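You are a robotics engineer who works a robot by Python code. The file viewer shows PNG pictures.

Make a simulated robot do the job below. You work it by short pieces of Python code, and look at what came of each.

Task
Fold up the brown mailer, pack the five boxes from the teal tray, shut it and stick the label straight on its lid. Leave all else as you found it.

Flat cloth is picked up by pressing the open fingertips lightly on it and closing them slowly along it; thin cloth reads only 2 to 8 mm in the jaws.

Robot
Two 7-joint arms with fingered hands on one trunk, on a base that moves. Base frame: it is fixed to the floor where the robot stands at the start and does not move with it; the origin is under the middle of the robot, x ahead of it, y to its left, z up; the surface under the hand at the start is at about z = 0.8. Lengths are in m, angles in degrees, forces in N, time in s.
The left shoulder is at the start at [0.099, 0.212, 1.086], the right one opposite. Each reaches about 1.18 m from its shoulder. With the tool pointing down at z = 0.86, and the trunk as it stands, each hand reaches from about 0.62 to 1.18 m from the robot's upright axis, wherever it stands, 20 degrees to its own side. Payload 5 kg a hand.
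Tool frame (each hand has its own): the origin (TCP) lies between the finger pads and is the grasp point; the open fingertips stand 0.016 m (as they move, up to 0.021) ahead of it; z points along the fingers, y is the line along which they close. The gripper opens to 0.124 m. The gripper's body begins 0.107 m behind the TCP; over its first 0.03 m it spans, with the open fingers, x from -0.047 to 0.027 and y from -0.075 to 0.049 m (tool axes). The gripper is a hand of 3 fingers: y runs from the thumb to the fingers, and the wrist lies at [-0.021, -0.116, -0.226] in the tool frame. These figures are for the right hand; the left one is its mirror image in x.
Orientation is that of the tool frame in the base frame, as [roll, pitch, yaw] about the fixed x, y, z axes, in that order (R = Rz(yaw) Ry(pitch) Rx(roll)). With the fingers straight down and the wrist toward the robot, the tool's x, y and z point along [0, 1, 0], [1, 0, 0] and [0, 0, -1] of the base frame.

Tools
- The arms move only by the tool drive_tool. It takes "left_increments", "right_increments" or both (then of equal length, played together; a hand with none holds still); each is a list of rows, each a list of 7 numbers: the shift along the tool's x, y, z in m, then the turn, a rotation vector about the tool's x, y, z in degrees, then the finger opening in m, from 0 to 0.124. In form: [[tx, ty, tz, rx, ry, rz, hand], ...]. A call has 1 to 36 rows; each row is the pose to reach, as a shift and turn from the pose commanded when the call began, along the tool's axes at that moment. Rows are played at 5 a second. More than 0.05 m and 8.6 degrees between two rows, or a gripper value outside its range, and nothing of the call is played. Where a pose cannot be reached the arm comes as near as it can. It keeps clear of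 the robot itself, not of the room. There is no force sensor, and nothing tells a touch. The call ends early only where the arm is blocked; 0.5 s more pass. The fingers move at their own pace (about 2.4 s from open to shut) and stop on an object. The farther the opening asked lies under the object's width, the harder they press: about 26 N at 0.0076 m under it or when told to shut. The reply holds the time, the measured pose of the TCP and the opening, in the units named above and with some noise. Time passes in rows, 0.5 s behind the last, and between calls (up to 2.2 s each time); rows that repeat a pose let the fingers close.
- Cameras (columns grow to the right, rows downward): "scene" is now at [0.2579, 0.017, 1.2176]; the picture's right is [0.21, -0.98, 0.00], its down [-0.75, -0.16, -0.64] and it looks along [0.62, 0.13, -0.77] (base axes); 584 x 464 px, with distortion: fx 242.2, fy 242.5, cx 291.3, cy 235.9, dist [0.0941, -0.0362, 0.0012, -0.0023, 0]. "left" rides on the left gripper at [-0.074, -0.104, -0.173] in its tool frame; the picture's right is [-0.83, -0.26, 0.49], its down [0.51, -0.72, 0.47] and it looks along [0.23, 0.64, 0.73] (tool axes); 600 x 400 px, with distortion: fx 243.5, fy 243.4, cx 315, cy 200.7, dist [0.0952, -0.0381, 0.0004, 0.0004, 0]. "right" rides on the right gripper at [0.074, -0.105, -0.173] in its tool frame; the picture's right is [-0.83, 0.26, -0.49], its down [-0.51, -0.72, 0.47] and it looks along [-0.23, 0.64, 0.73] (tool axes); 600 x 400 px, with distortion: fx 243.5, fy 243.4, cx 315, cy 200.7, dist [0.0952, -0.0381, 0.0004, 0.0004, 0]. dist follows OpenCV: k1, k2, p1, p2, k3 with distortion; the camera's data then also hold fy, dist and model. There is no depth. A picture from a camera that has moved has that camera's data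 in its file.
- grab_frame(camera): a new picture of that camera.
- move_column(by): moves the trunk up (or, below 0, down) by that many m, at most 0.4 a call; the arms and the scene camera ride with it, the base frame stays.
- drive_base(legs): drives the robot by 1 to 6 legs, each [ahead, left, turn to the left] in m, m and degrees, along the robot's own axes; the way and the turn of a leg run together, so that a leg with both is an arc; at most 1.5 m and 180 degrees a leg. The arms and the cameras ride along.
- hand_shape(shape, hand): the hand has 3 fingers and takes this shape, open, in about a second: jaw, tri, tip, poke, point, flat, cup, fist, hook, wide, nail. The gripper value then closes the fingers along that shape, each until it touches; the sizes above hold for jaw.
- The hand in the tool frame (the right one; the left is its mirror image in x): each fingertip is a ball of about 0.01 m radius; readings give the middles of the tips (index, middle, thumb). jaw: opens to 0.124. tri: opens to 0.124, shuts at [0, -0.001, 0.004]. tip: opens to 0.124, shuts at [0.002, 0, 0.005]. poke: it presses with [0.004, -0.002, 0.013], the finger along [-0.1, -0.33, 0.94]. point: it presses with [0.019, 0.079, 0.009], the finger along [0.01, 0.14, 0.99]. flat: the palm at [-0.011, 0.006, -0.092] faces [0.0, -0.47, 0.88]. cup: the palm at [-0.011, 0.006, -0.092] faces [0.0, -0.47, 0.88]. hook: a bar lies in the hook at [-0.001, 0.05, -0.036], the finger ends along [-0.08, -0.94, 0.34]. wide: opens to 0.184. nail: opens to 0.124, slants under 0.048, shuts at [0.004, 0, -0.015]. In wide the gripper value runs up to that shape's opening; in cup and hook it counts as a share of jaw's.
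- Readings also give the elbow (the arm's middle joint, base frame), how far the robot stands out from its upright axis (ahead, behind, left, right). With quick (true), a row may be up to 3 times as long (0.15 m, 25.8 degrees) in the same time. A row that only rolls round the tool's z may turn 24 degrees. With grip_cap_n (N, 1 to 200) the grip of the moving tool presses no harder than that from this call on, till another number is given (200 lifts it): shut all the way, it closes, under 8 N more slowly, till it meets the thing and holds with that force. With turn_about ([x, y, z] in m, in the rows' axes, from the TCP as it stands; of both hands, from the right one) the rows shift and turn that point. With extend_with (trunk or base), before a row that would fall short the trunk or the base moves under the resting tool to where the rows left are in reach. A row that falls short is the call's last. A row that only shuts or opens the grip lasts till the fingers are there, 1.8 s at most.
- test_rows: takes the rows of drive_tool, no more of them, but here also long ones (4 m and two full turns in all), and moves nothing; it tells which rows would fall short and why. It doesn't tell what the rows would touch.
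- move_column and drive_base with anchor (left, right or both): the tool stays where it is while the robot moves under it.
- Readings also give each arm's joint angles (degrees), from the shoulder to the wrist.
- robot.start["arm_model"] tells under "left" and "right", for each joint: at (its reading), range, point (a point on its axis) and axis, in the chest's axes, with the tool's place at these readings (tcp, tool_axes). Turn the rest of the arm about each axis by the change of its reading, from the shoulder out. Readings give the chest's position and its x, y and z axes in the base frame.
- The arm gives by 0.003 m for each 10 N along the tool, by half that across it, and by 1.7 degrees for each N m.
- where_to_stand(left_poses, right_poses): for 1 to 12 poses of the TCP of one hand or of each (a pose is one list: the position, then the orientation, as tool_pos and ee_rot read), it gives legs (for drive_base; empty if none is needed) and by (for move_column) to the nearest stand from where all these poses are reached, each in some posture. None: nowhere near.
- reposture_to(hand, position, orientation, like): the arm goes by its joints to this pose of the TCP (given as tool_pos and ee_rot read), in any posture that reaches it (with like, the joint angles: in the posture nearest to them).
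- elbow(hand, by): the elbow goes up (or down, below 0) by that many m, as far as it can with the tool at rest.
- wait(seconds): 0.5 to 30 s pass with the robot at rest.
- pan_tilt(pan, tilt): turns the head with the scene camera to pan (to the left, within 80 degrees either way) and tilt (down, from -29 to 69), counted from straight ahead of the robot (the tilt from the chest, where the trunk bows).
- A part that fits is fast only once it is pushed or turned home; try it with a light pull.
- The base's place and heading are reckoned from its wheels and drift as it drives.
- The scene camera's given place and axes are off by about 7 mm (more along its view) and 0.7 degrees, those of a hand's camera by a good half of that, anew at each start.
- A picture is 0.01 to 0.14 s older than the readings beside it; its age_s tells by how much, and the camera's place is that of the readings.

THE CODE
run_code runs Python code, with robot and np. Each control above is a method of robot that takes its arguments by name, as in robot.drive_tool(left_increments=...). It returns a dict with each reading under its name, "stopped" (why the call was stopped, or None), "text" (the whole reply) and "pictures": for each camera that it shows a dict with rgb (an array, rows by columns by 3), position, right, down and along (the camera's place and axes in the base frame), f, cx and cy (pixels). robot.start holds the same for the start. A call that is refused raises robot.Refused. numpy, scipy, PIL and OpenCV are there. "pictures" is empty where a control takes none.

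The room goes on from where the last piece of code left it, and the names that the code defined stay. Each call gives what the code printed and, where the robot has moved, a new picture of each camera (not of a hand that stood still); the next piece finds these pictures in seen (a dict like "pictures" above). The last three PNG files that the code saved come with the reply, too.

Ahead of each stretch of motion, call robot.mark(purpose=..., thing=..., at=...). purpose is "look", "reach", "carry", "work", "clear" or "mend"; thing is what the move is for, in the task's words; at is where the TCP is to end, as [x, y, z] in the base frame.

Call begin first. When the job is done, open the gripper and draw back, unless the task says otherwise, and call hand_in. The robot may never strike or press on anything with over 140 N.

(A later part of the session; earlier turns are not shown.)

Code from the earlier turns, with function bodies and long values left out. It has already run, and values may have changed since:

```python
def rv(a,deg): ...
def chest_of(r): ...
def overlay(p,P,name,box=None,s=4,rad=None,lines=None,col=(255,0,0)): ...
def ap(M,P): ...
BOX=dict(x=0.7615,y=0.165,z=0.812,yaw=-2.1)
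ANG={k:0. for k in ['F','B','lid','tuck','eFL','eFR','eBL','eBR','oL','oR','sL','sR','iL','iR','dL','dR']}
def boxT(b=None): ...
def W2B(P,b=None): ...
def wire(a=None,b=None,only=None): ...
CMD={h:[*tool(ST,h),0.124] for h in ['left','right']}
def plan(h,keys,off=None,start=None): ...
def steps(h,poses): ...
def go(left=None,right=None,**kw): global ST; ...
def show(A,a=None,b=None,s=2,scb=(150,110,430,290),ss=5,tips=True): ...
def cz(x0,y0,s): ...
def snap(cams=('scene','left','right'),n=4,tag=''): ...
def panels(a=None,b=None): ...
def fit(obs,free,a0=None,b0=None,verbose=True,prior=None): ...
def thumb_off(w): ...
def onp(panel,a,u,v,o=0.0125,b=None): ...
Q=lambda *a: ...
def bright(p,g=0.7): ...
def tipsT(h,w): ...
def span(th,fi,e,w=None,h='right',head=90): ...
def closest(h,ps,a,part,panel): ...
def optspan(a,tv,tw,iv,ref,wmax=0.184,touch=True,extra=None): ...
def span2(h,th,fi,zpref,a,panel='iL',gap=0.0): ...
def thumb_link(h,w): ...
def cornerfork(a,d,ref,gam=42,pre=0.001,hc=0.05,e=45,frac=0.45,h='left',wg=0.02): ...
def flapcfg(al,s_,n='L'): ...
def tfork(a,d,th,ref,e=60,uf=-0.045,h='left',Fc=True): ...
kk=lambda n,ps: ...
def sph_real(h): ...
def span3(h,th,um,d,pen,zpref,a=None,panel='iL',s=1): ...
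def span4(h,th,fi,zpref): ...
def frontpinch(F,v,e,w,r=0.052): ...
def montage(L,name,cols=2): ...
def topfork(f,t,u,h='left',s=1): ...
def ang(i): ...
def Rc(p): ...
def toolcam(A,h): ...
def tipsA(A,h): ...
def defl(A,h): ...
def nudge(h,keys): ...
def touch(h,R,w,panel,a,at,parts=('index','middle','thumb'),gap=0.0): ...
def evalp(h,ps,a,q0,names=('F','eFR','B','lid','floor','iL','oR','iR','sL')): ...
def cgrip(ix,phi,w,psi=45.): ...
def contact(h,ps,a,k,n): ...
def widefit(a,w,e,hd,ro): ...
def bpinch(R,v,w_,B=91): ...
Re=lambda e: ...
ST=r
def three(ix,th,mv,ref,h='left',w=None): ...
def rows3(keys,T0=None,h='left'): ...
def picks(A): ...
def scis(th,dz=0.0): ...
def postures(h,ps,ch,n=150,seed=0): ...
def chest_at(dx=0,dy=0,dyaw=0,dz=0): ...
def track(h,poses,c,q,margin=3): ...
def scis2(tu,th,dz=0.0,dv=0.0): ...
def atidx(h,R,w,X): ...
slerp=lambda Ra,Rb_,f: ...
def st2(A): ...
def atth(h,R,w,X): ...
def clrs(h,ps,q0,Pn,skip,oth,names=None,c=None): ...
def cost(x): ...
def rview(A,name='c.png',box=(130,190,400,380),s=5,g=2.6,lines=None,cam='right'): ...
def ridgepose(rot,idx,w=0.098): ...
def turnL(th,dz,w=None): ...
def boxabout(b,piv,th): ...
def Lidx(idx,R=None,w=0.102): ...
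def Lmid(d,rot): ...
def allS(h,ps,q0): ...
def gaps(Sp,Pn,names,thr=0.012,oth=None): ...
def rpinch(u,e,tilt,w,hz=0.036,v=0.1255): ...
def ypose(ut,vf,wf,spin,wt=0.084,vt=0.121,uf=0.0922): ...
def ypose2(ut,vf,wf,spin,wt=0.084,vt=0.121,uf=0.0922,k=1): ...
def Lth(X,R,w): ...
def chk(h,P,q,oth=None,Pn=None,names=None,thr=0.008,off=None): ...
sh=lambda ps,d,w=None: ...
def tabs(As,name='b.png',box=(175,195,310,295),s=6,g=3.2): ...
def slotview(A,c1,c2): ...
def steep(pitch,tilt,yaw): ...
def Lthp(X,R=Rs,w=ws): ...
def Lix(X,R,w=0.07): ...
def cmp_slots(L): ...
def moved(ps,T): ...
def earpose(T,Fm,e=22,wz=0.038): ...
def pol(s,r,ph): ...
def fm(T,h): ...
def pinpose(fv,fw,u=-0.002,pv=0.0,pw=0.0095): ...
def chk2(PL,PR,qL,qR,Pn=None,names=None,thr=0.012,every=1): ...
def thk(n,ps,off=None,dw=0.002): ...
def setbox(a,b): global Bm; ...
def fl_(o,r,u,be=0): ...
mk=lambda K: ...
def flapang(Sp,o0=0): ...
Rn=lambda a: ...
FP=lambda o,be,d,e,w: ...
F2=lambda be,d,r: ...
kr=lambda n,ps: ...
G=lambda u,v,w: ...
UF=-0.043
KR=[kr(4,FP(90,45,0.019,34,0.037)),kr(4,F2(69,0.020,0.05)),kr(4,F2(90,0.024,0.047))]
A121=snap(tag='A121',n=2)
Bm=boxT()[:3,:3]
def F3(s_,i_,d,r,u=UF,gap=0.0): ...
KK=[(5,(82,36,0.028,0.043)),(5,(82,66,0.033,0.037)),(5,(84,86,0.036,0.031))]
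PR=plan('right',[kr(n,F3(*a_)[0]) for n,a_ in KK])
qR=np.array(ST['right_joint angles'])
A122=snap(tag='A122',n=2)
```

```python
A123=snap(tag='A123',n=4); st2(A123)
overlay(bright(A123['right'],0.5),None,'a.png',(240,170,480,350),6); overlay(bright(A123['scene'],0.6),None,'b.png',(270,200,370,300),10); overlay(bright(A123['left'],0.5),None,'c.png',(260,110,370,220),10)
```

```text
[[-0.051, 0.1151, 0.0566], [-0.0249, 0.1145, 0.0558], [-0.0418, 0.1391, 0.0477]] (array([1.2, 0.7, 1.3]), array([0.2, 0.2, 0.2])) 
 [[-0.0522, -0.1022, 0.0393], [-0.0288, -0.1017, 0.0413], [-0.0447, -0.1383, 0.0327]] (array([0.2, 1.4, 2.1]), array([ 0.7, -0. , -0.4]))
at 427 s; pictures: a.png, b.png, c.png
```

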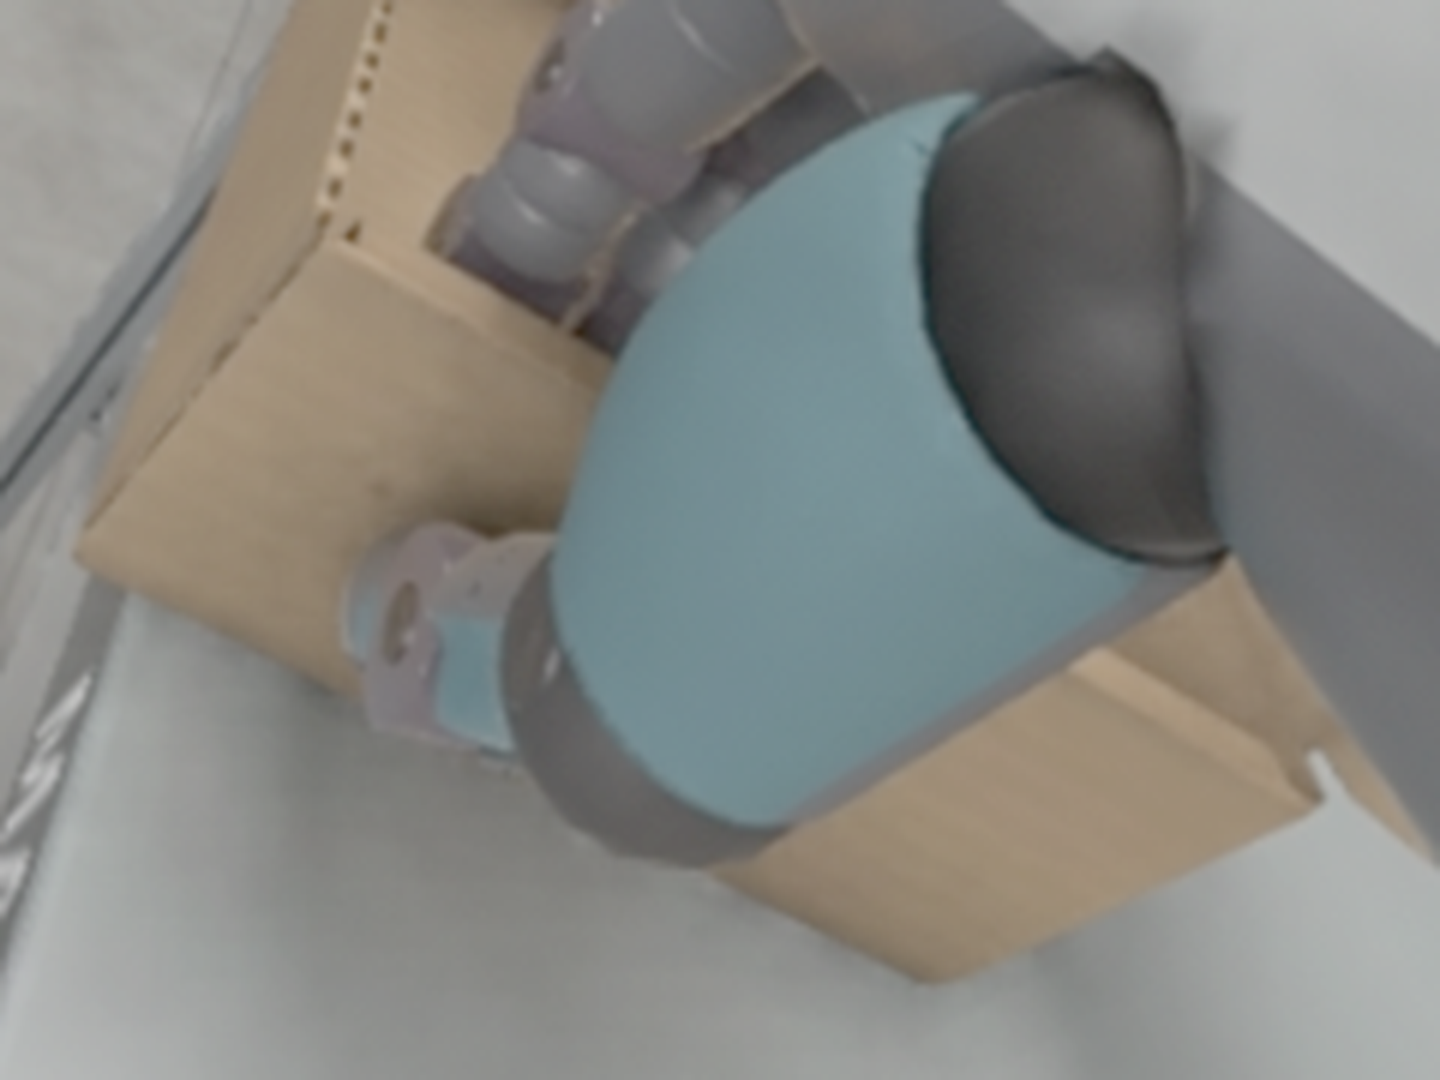

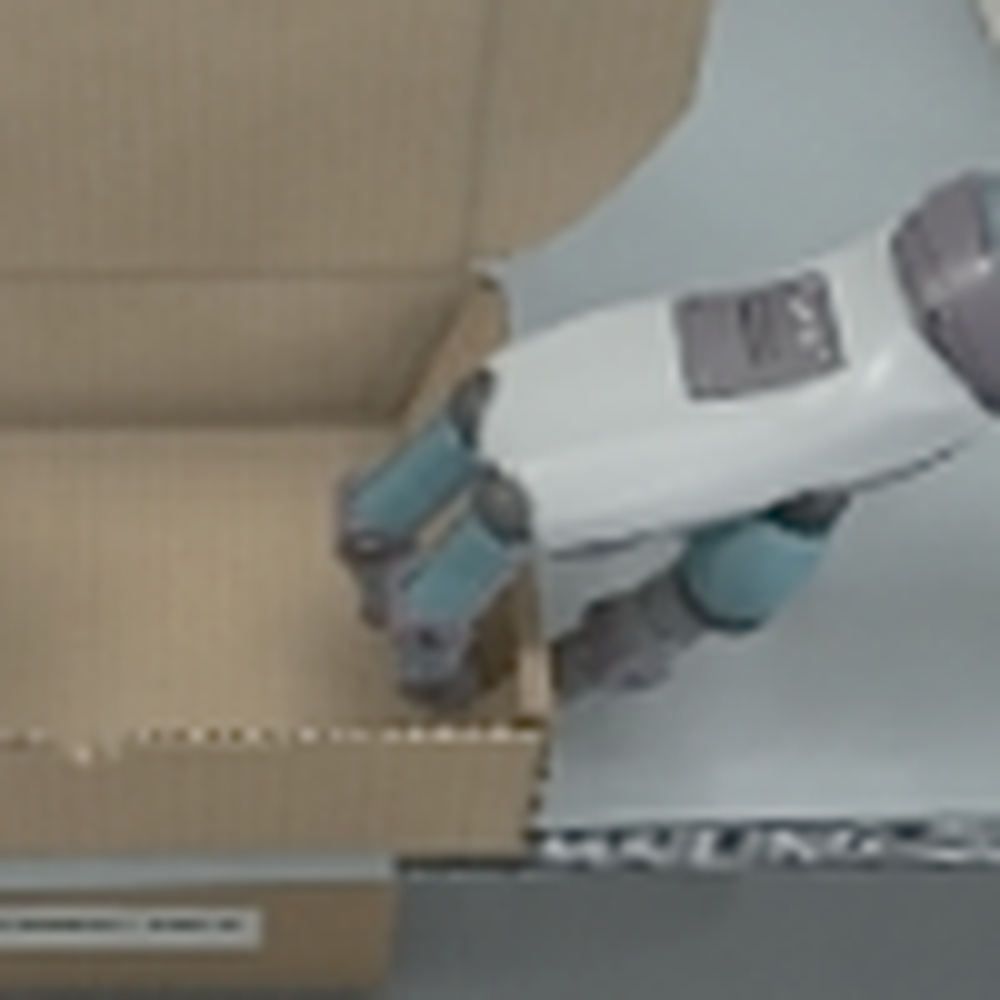

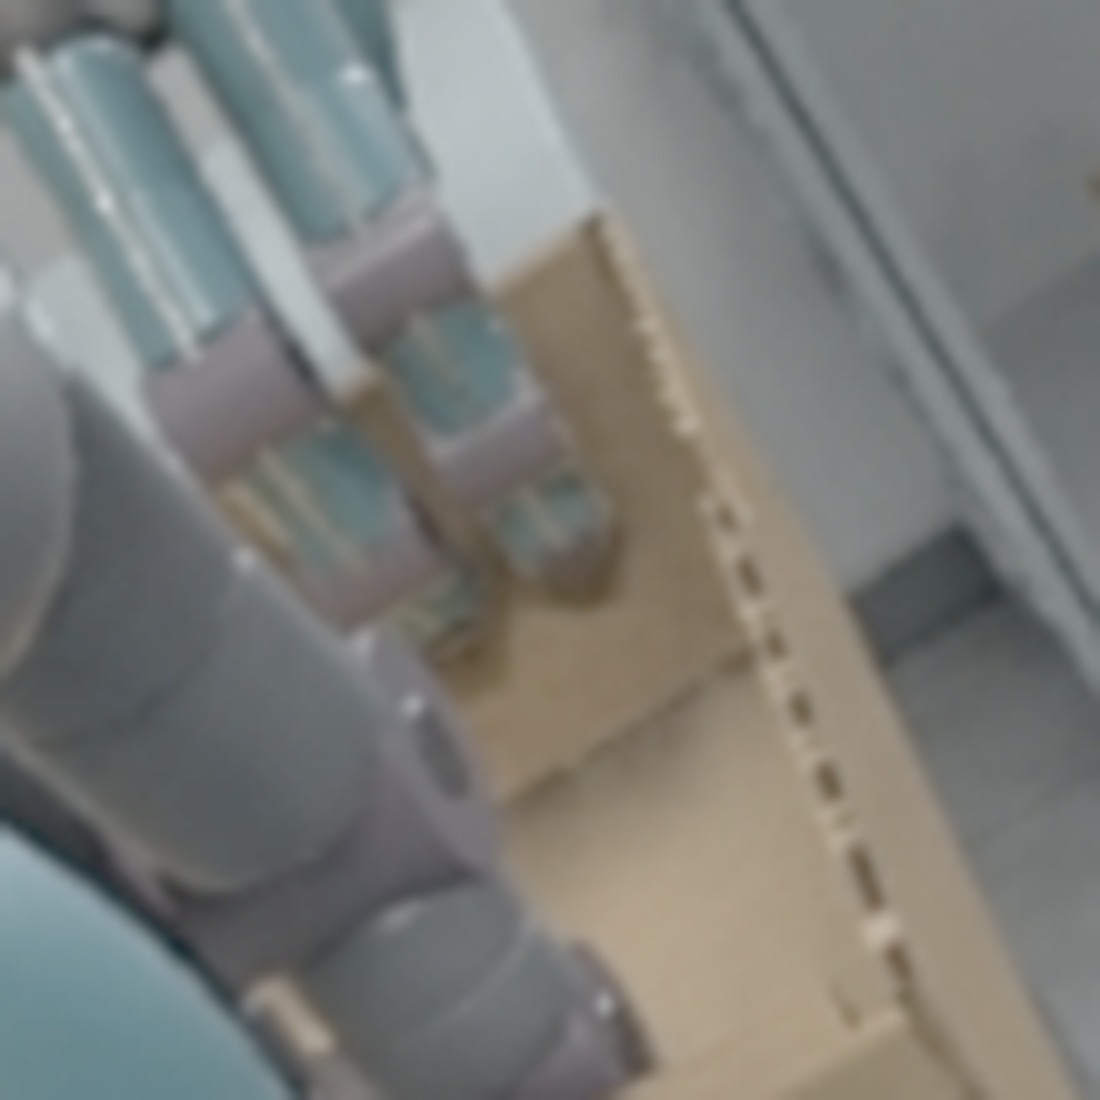

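```python
p0,R0,w0=CMD['right']
PR=plan('right',[(5,p0+Bm@np.array([0,-0.0062,-0.002]),R0,0.0),(2,None,None,0.0)])
robot.mark(purpose='work',thing='press the right inner wall out against the ears',at=PR[-1][0].tolist())
go(right=PR,grip_cap_n=22)
A124=snap(tag='A124',n=4); st2(A124)
overlay(bright(A124['right'],0.5),None,'a.png',(240,170,480,350),6); overlay(bright(A124['scene'],0.6),None,'b.png',(270,200,370,300),10); overlay(bright(A124['left'],0.5),None,'c.png',(260,110,370,220),10)
```

```text
left pos [0.6753 0.3201 0.8571] err mm [-0.3 -0.4  1.2] rot err [0.  0.1 0.1] w 0.0108 jaw q [ 66.  60. -69. 102. 125. -49. -79.] elb [0.36 0.77 1.13]
right pos [0.6729 0.0676 0.8429] err mm [0.8 4.8 5.2] rot err [ 0.6 -0.1 -0.4] w 0.0205 jaw q [ 111.   49. -128.  106.  -26.   23.   87.] elb [ 0.48 -0.4   1.29]
t 428.9 stopped None
["right joints allow a turn about the tool's z of: [180.0, -270.0]"]
[[-0.0539, 0.1137, 0.0554], [-0.0278, 0.1144, 0.0554], [-0.0438, 0.1386, 0.0475]] (array([-0.7, -0.2,  0.7]), array([0.1, 0.2, 0.1])) 
 [[-0.0514, -0.1054, 0.0398], [-0.0276, -0.1049, 0.0413], [-0.0431, -0.1375, 0.0344]] (array([0.6, 5.1, 4.8]), array([ 0.6, -0.1, -0.3]))
at 429 s; pictures: scene, right, a.png, b.png, c.png
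```

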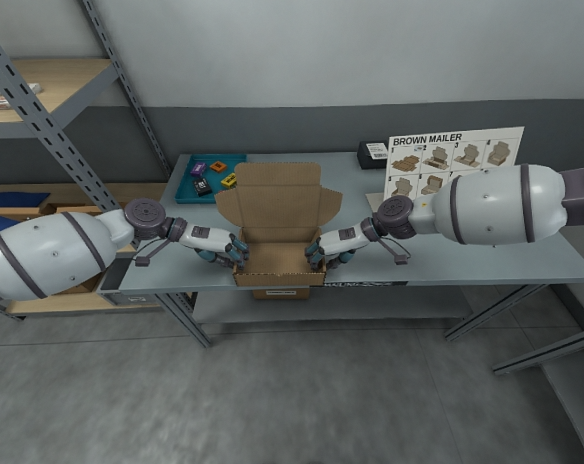

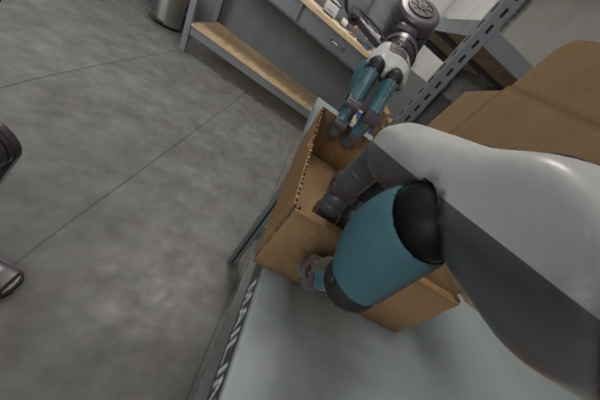

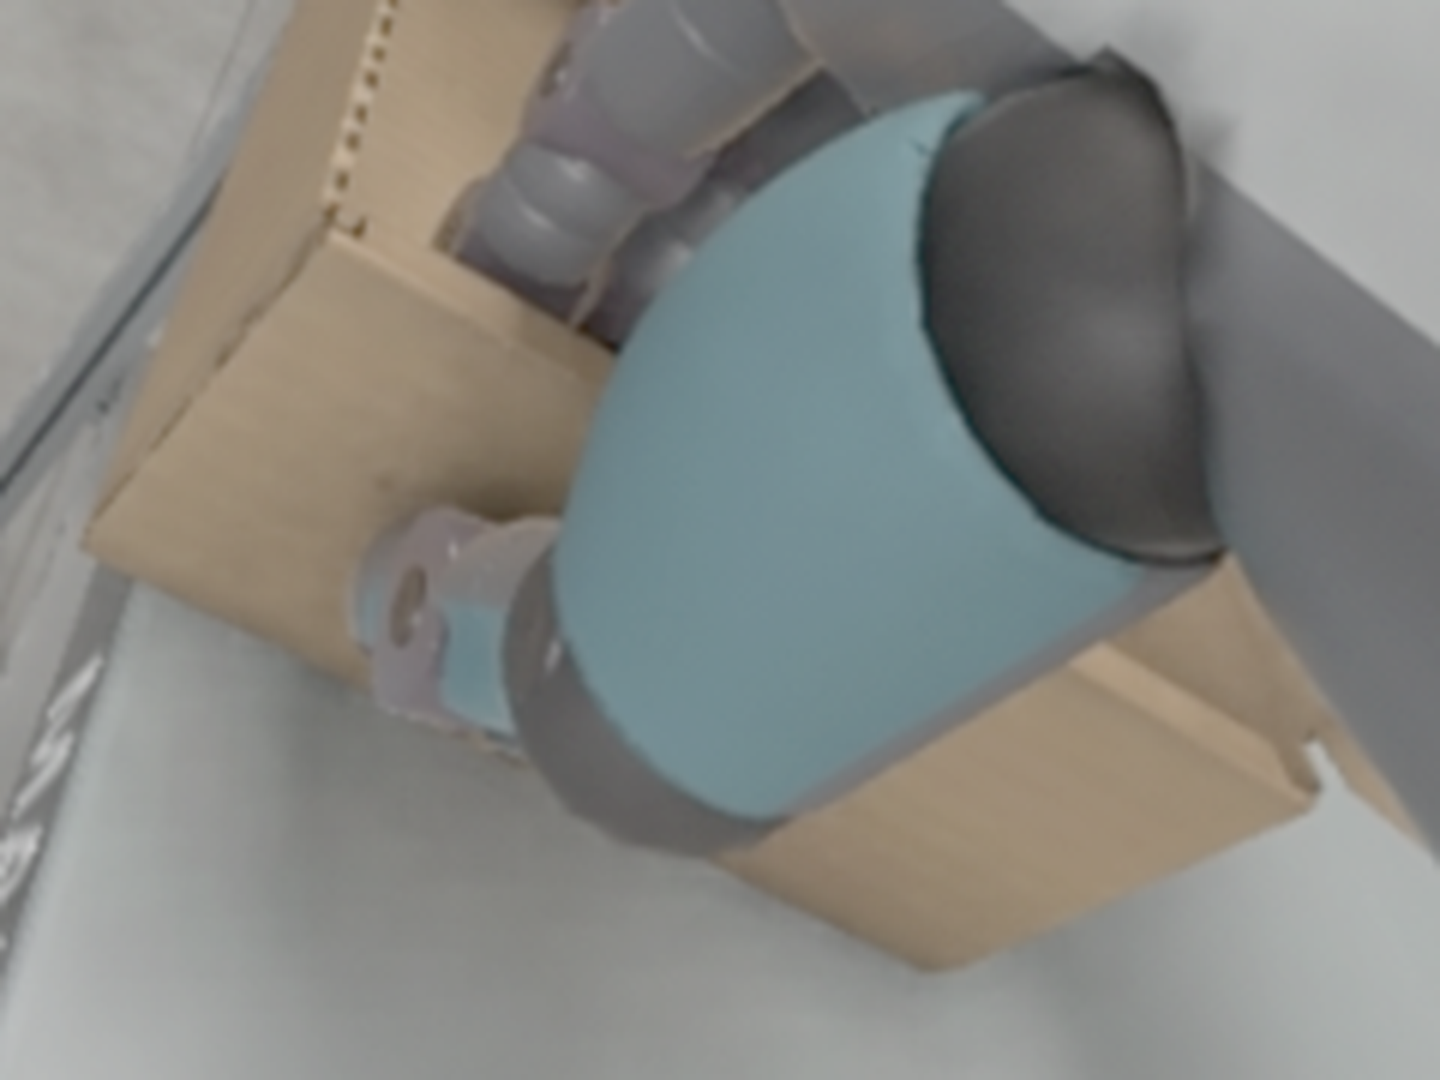

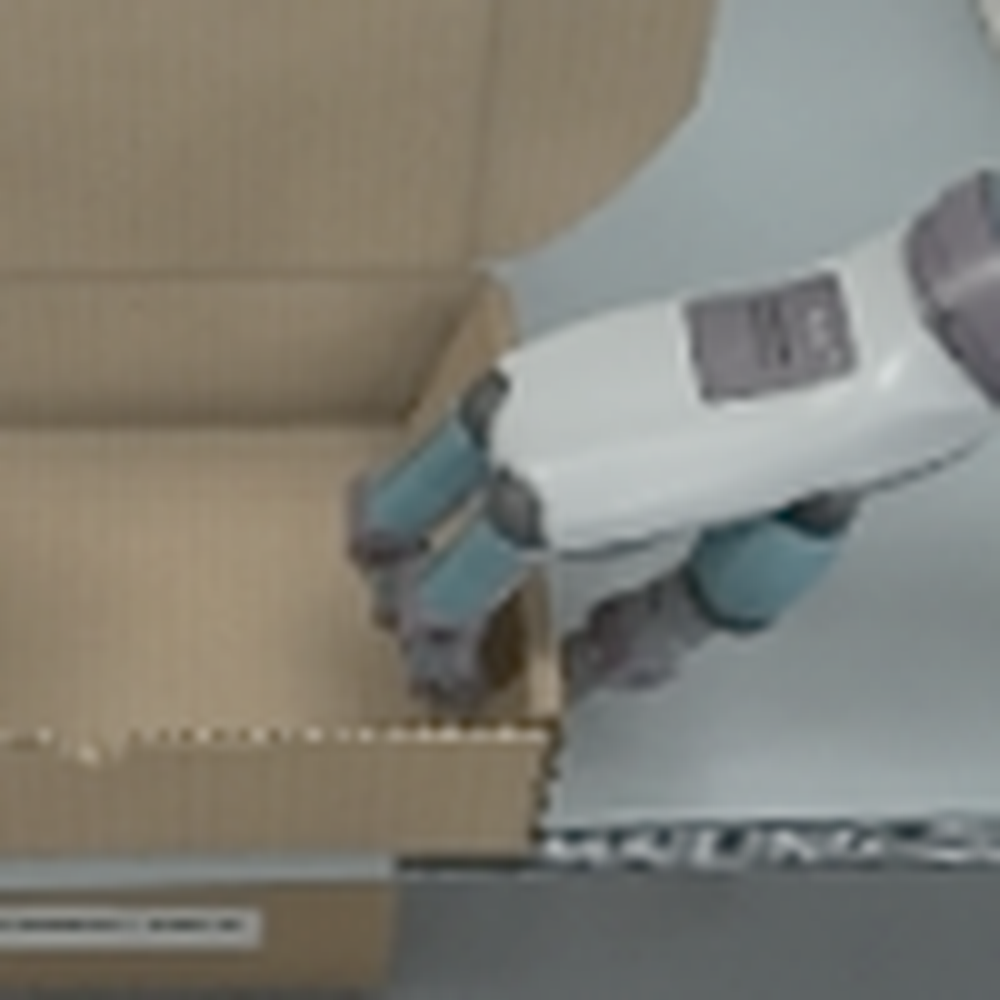

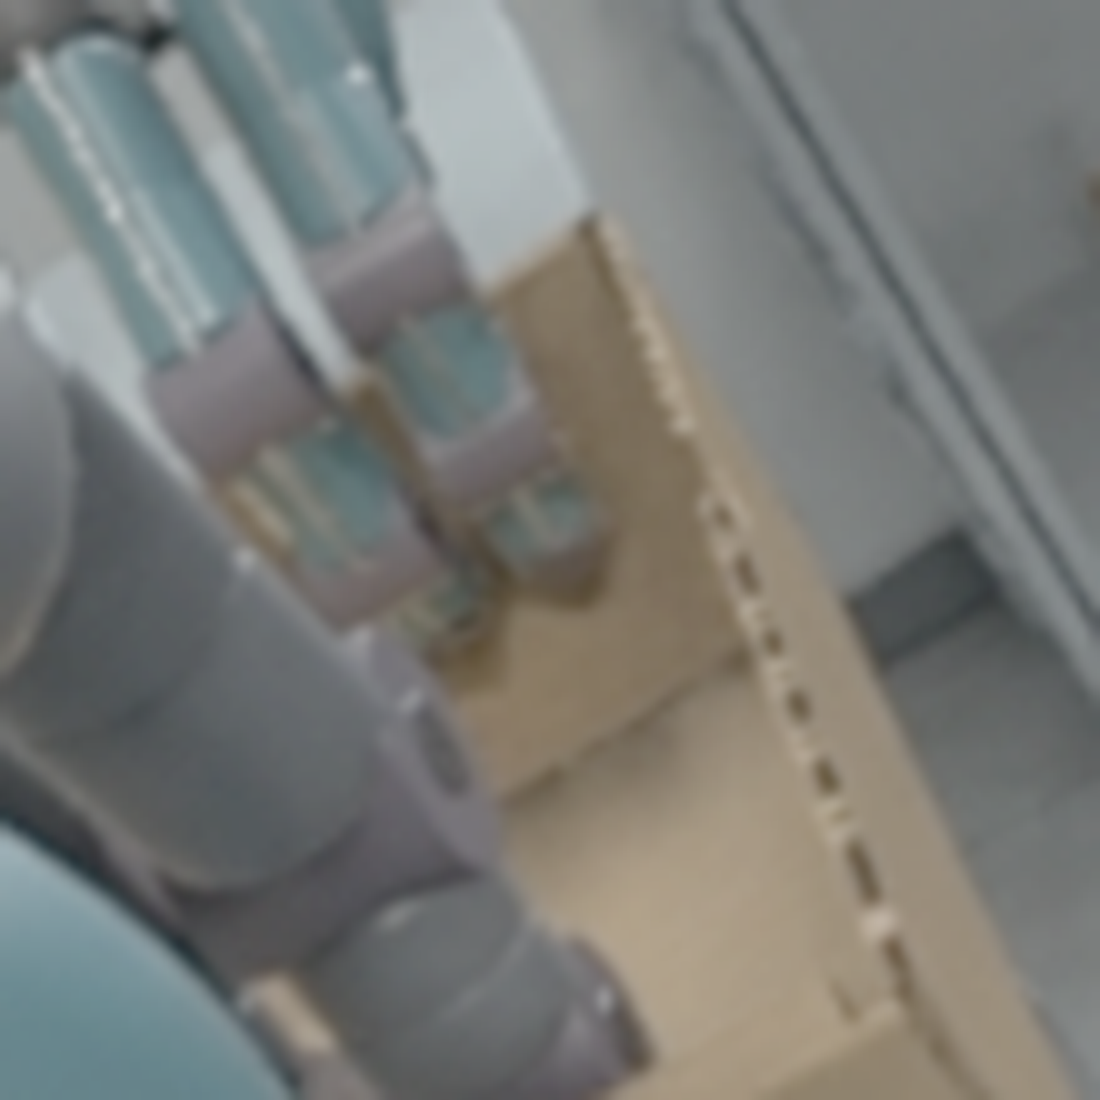

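```python
p0,R0,w0=CMD['right']; tR=p0+R0@thumb_off(0.012)
R1=Bm@rv([1,0,0],7)@Bm.T@R0
print(np.degrees(np.arcsin(-R0[2,2])),np.degrees(np.arcsin(-R1[2,2])))
PR=plan('right',[(5,tR+Bm@np.array([0,0,0.0035]),R1,0.0),(2,None,None,0.0)],off=thumb_off(0.012))
robot.mark(purpose='work',thing='press the right inner wall out against the ears',at=PR[-1][0].tolist())
go(right=PR,grip_cap_n=32)
A125=snap(tag='A125',n=4); st2(A125)
overlay(bright(A125['right'],0.5),None,'a.png',(240,170,480,350),6); overlay(bright(A125['scene'],0.6),None,'b.png',(270,200,370,300),10); overlay(bright(A125['left'],0.5),None,'c.png',(260,110,370,220),10)
```

```text
75.56910520200542 68.5691052020054
left pos [0.6767 0.3185 0.8587] err mm [ 1.1 -2.   2.8] rot err [ 0.   0.1 -0. ] w 0.0109 jaw q [ 66.  60. -69. 102. 125. -50. -79.] elb [0.36 0.77 1.13]
right pos [0.6736 0.0656 0.8448] err mm [1.5 3.9 1.8] rot err [ 0.1 -0.  -0.3] w 0.0192 jaw q [ 103.   53. -119.  104.  -22.   28.   80.] elb [ 0.46 -0.41  1.26]
t 430.4 stopped None
["right joints allow a turn about the tool's z of: [190.0, -260.0]"]
[[-0.0501, 0.1115, 0.0562], [-0.0255, 0.1103, 0.0567], [-0.0424, 0.1369, 0.0482]] (array([ 0.6, -1.9,  1.4]), array([-0. ,  0.2, -0.1])) 
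 [[-0.0525, -0.1076, 0.0429], [-0.0284, -0.1071, 0.0456], [-0.0455, -0.1392, 0.0355]] (array([-0.4,  4.1,  0.4]), array([ 0.2,  0.1, -0.2]))
at 430 s; pictures: scene, right, a.png, b.png, c.png
```

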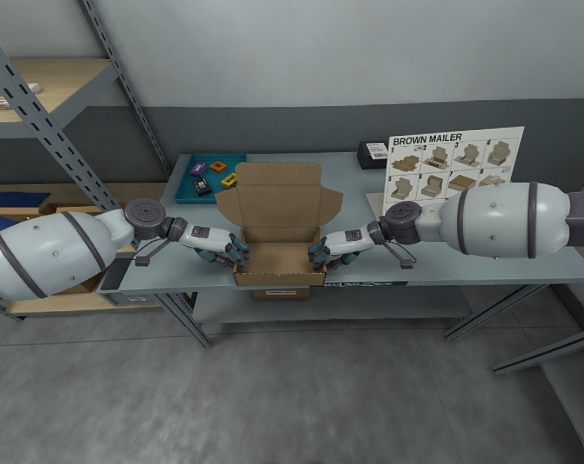

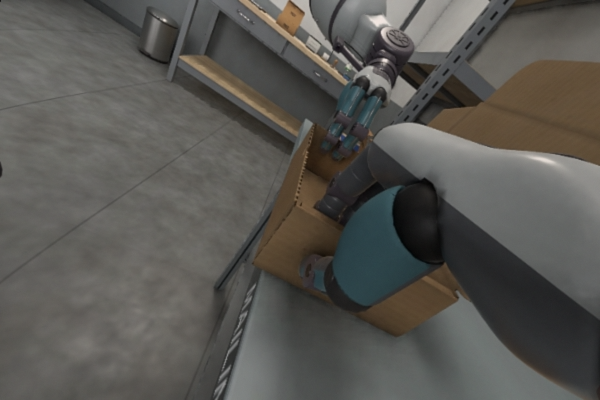

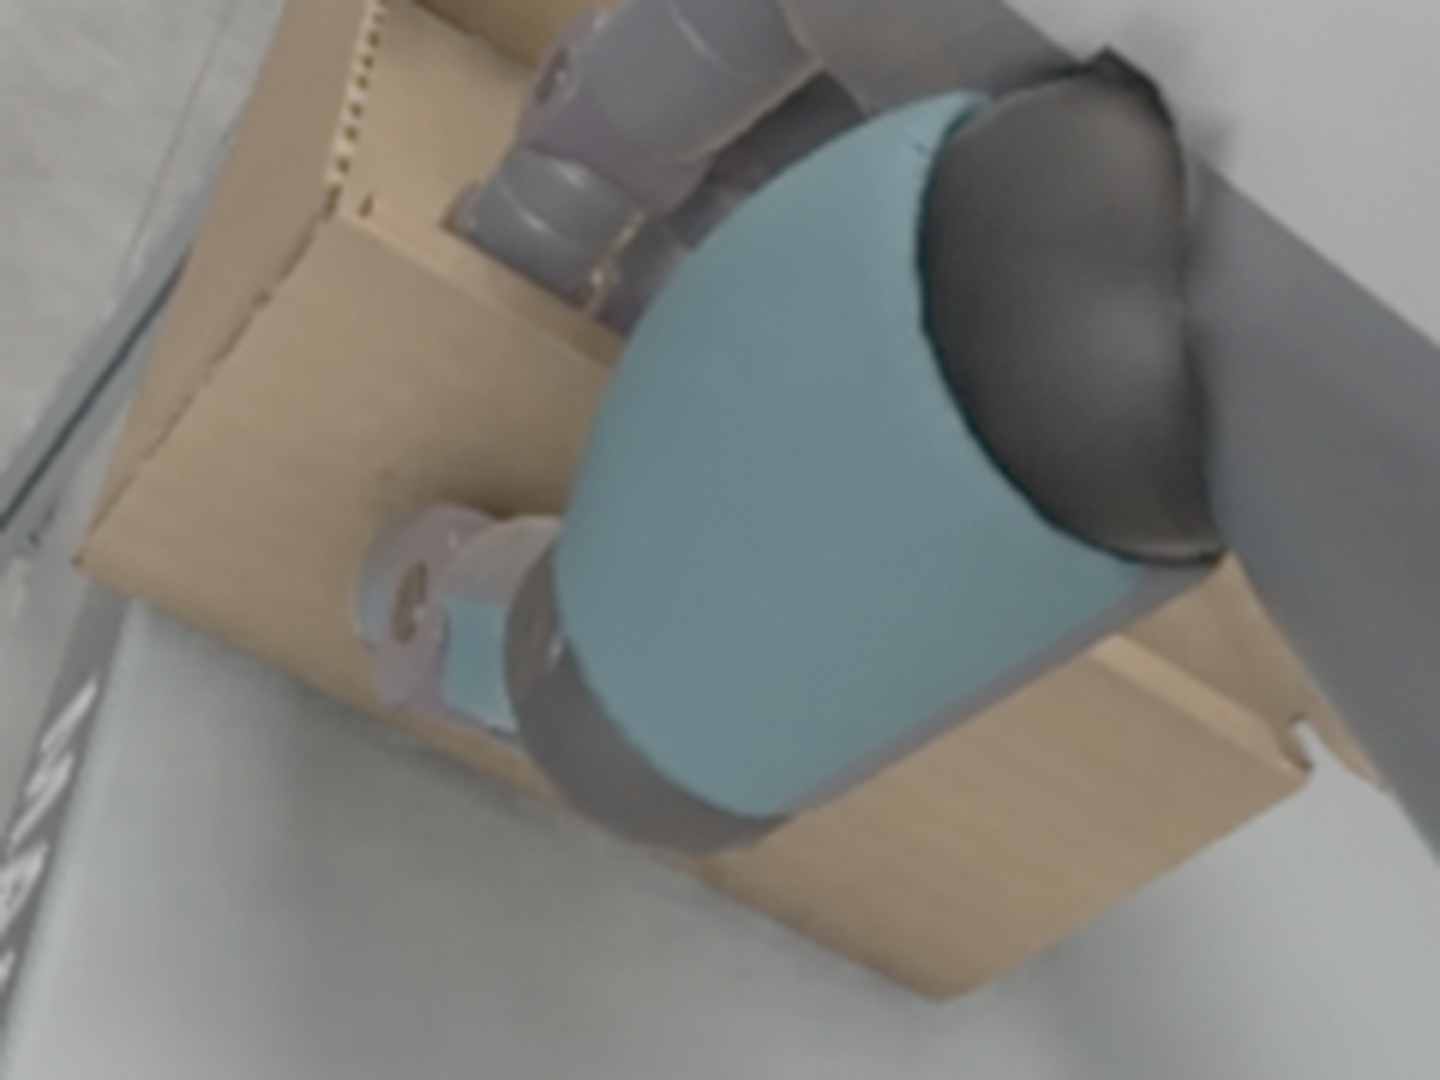

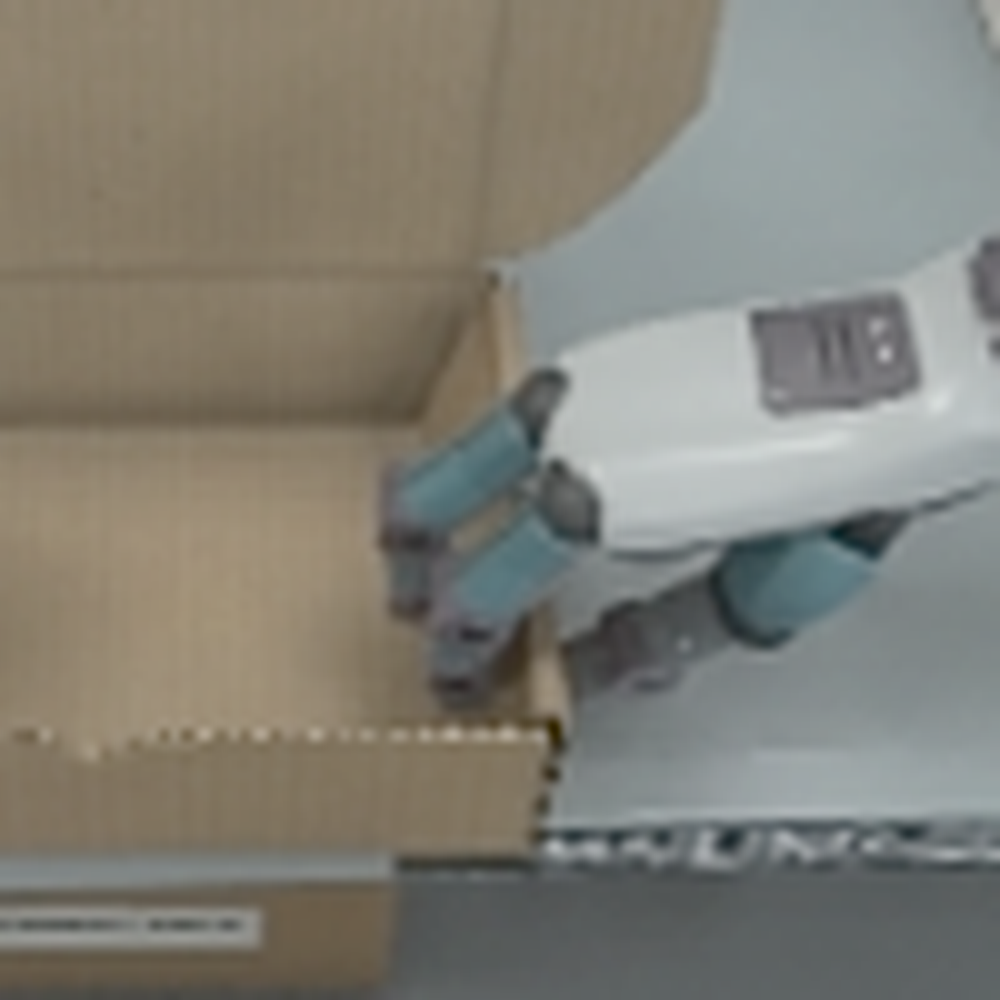

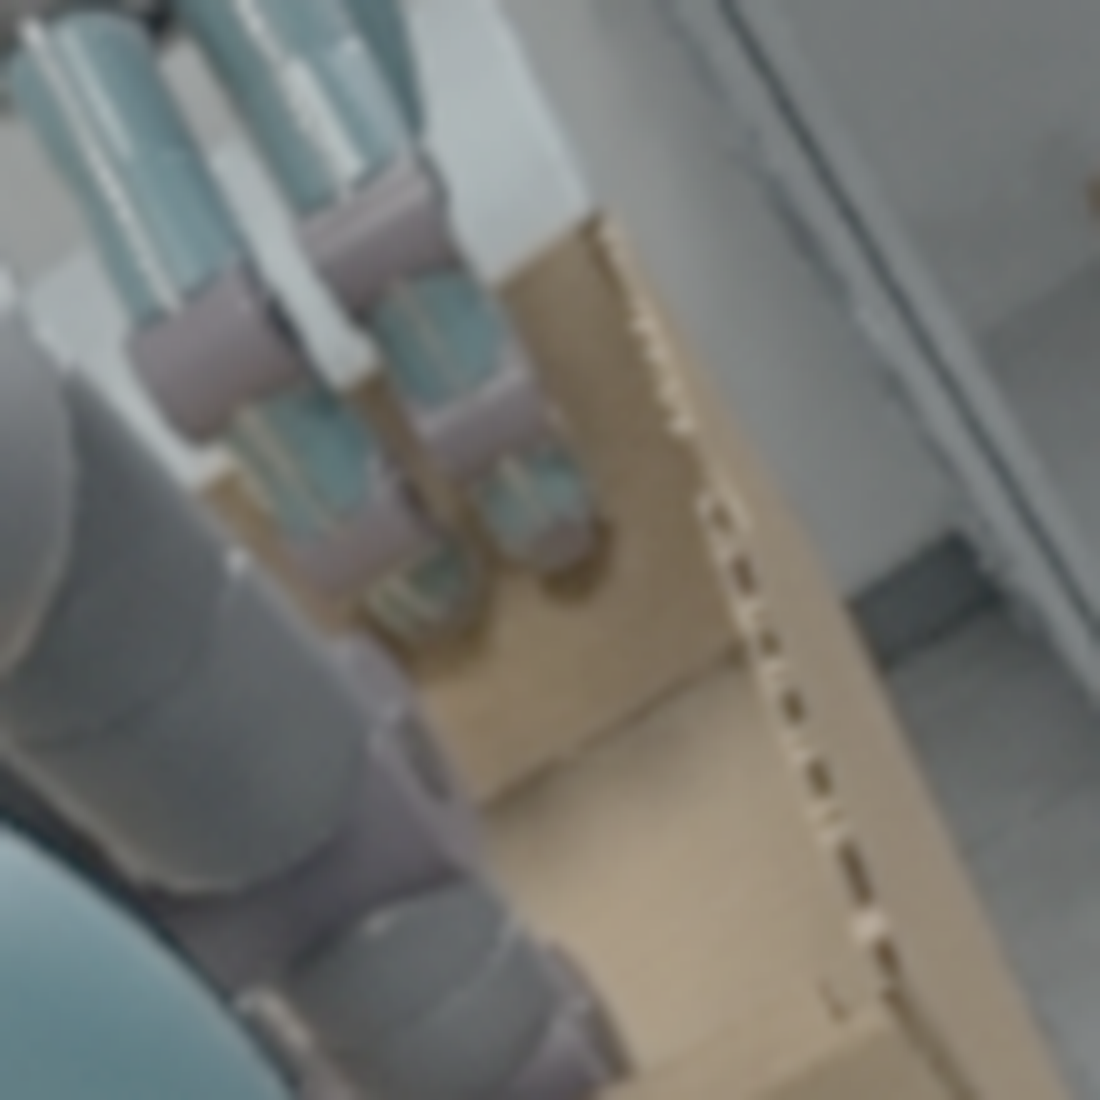

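```python
S=A125['scene']; Lc=A125['left']; Rr=A125['right']; sA=cz(270,200,10); lA=cz(260,110,10); rA=cz(240,170,6)
T=-0.0028
obs=[(S,'iR',(0.0757,-0.2793,T),sA(420,417)),(S,'iR',(0.079,-0.209,T),sA(494,285)),(S,'F',(-0.1548,-0.1262),sA(548,735)),(S,'F',(-0.0818,-0.1262,T),sA(535,858)),(S,'floor',((0.0804,0),(0.0804,-0.1)),sA(200,424)),(S,'B',((0.1548,0),(0.1548,-0.1)),sA(200,274)),
(Lc,'iR',((-0.07,-0.2793,T),(0.07,-0.2793,T)),lA(510,788)),(Lc,'iR',((-0.07,-0.2793,T),(0.07,-0.2793,T)),lA(715,667)),(Lc,'iR',((-0.07,-0.2822,T),(0.07,-0.2822,T)),lA(615,733)),(Lc,'F',(-0.1548,-0.1262),lA(600,215)),
(Rr,'oR',(-0.083,-0.129,T),rA(77,562)),(Rr,'oR',(0.083,-0.129,T),rA(940,1001)),(Rr,'oR',(0.083,-0.202,T),rA(1310,772)),(Rr,'oR',(-0.083,-0.202,T),rA(335,212)),(Rr,'sR',((-0.07,-0.209,T),(0.07,-0.209,T)),rA(520,280)),(Rr,'sR',((-0.07,-0.202,T),(0.07,-0.202,T)),rA(510,315))]
a,b=fit(obs,['x','y','yaw','B','F','oR','sR','iR'],a0={'oR':89,'sR':84,'iR':82})
Pn=panels(a,b); print(W2B(ap(Pn['iR'][0],[[-0.045,-0.2822,-0.0014],[0,-0.209,-0.0014],[0,-0.2793,-0.0014]]),b)); print(W2B(tipsA(A125,'right'),b))
Lw=wire(a,b,only=['iR','sR','oR','slotR1','slotR-1','floor'])
overlay(bright(Rr,0.5),None,'a.png',(240,170,480,350),6,lines=Lw); overlay(bright(S,0.6),None,'b.png',(270,200,370,300),10,lines=Lw); overlay(bright(Lc,0.5),None,'c.png',(260,110,370,220),10,lines=Lw)
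```

```text
{'x': (np.float64(0.7155), np.float64(1.2)), 'y': (np.float64(0.1948), np.float64(0.9)), 'yaw': (np.float64(0.1238), np.float64(0.6)), 'B': (np.float64(84.7), np.float64(3.7)), 'F': (np.float64(87.6), np.float64(2.0)), 'oR': (np.float64(88.9), np.float64(1.2)), 'sR': (np.float64(79.5), np.float64(8.9)), 'iR': (np.float64(89.3), np.float64(8.1))}
res [1.  1.5 1.1 2.  0.2 0.  0.2 0.6 0.8 1.9 1.  0.1 3.6 2.  0.7 0.7]
[[-0.045  -0.108   0.0015]
 [ 0.     -0.1235  0.073 ]
 [ 0.     -0.1086  0.0043]]
[[-0.0519 -0.1091  0.0429]
 [-0.0279 -0.1089  0.0456]
 [-0.0452 -0.1408  0.0355]]
at 430 s; pictures: a.png, b.png, c.png
```

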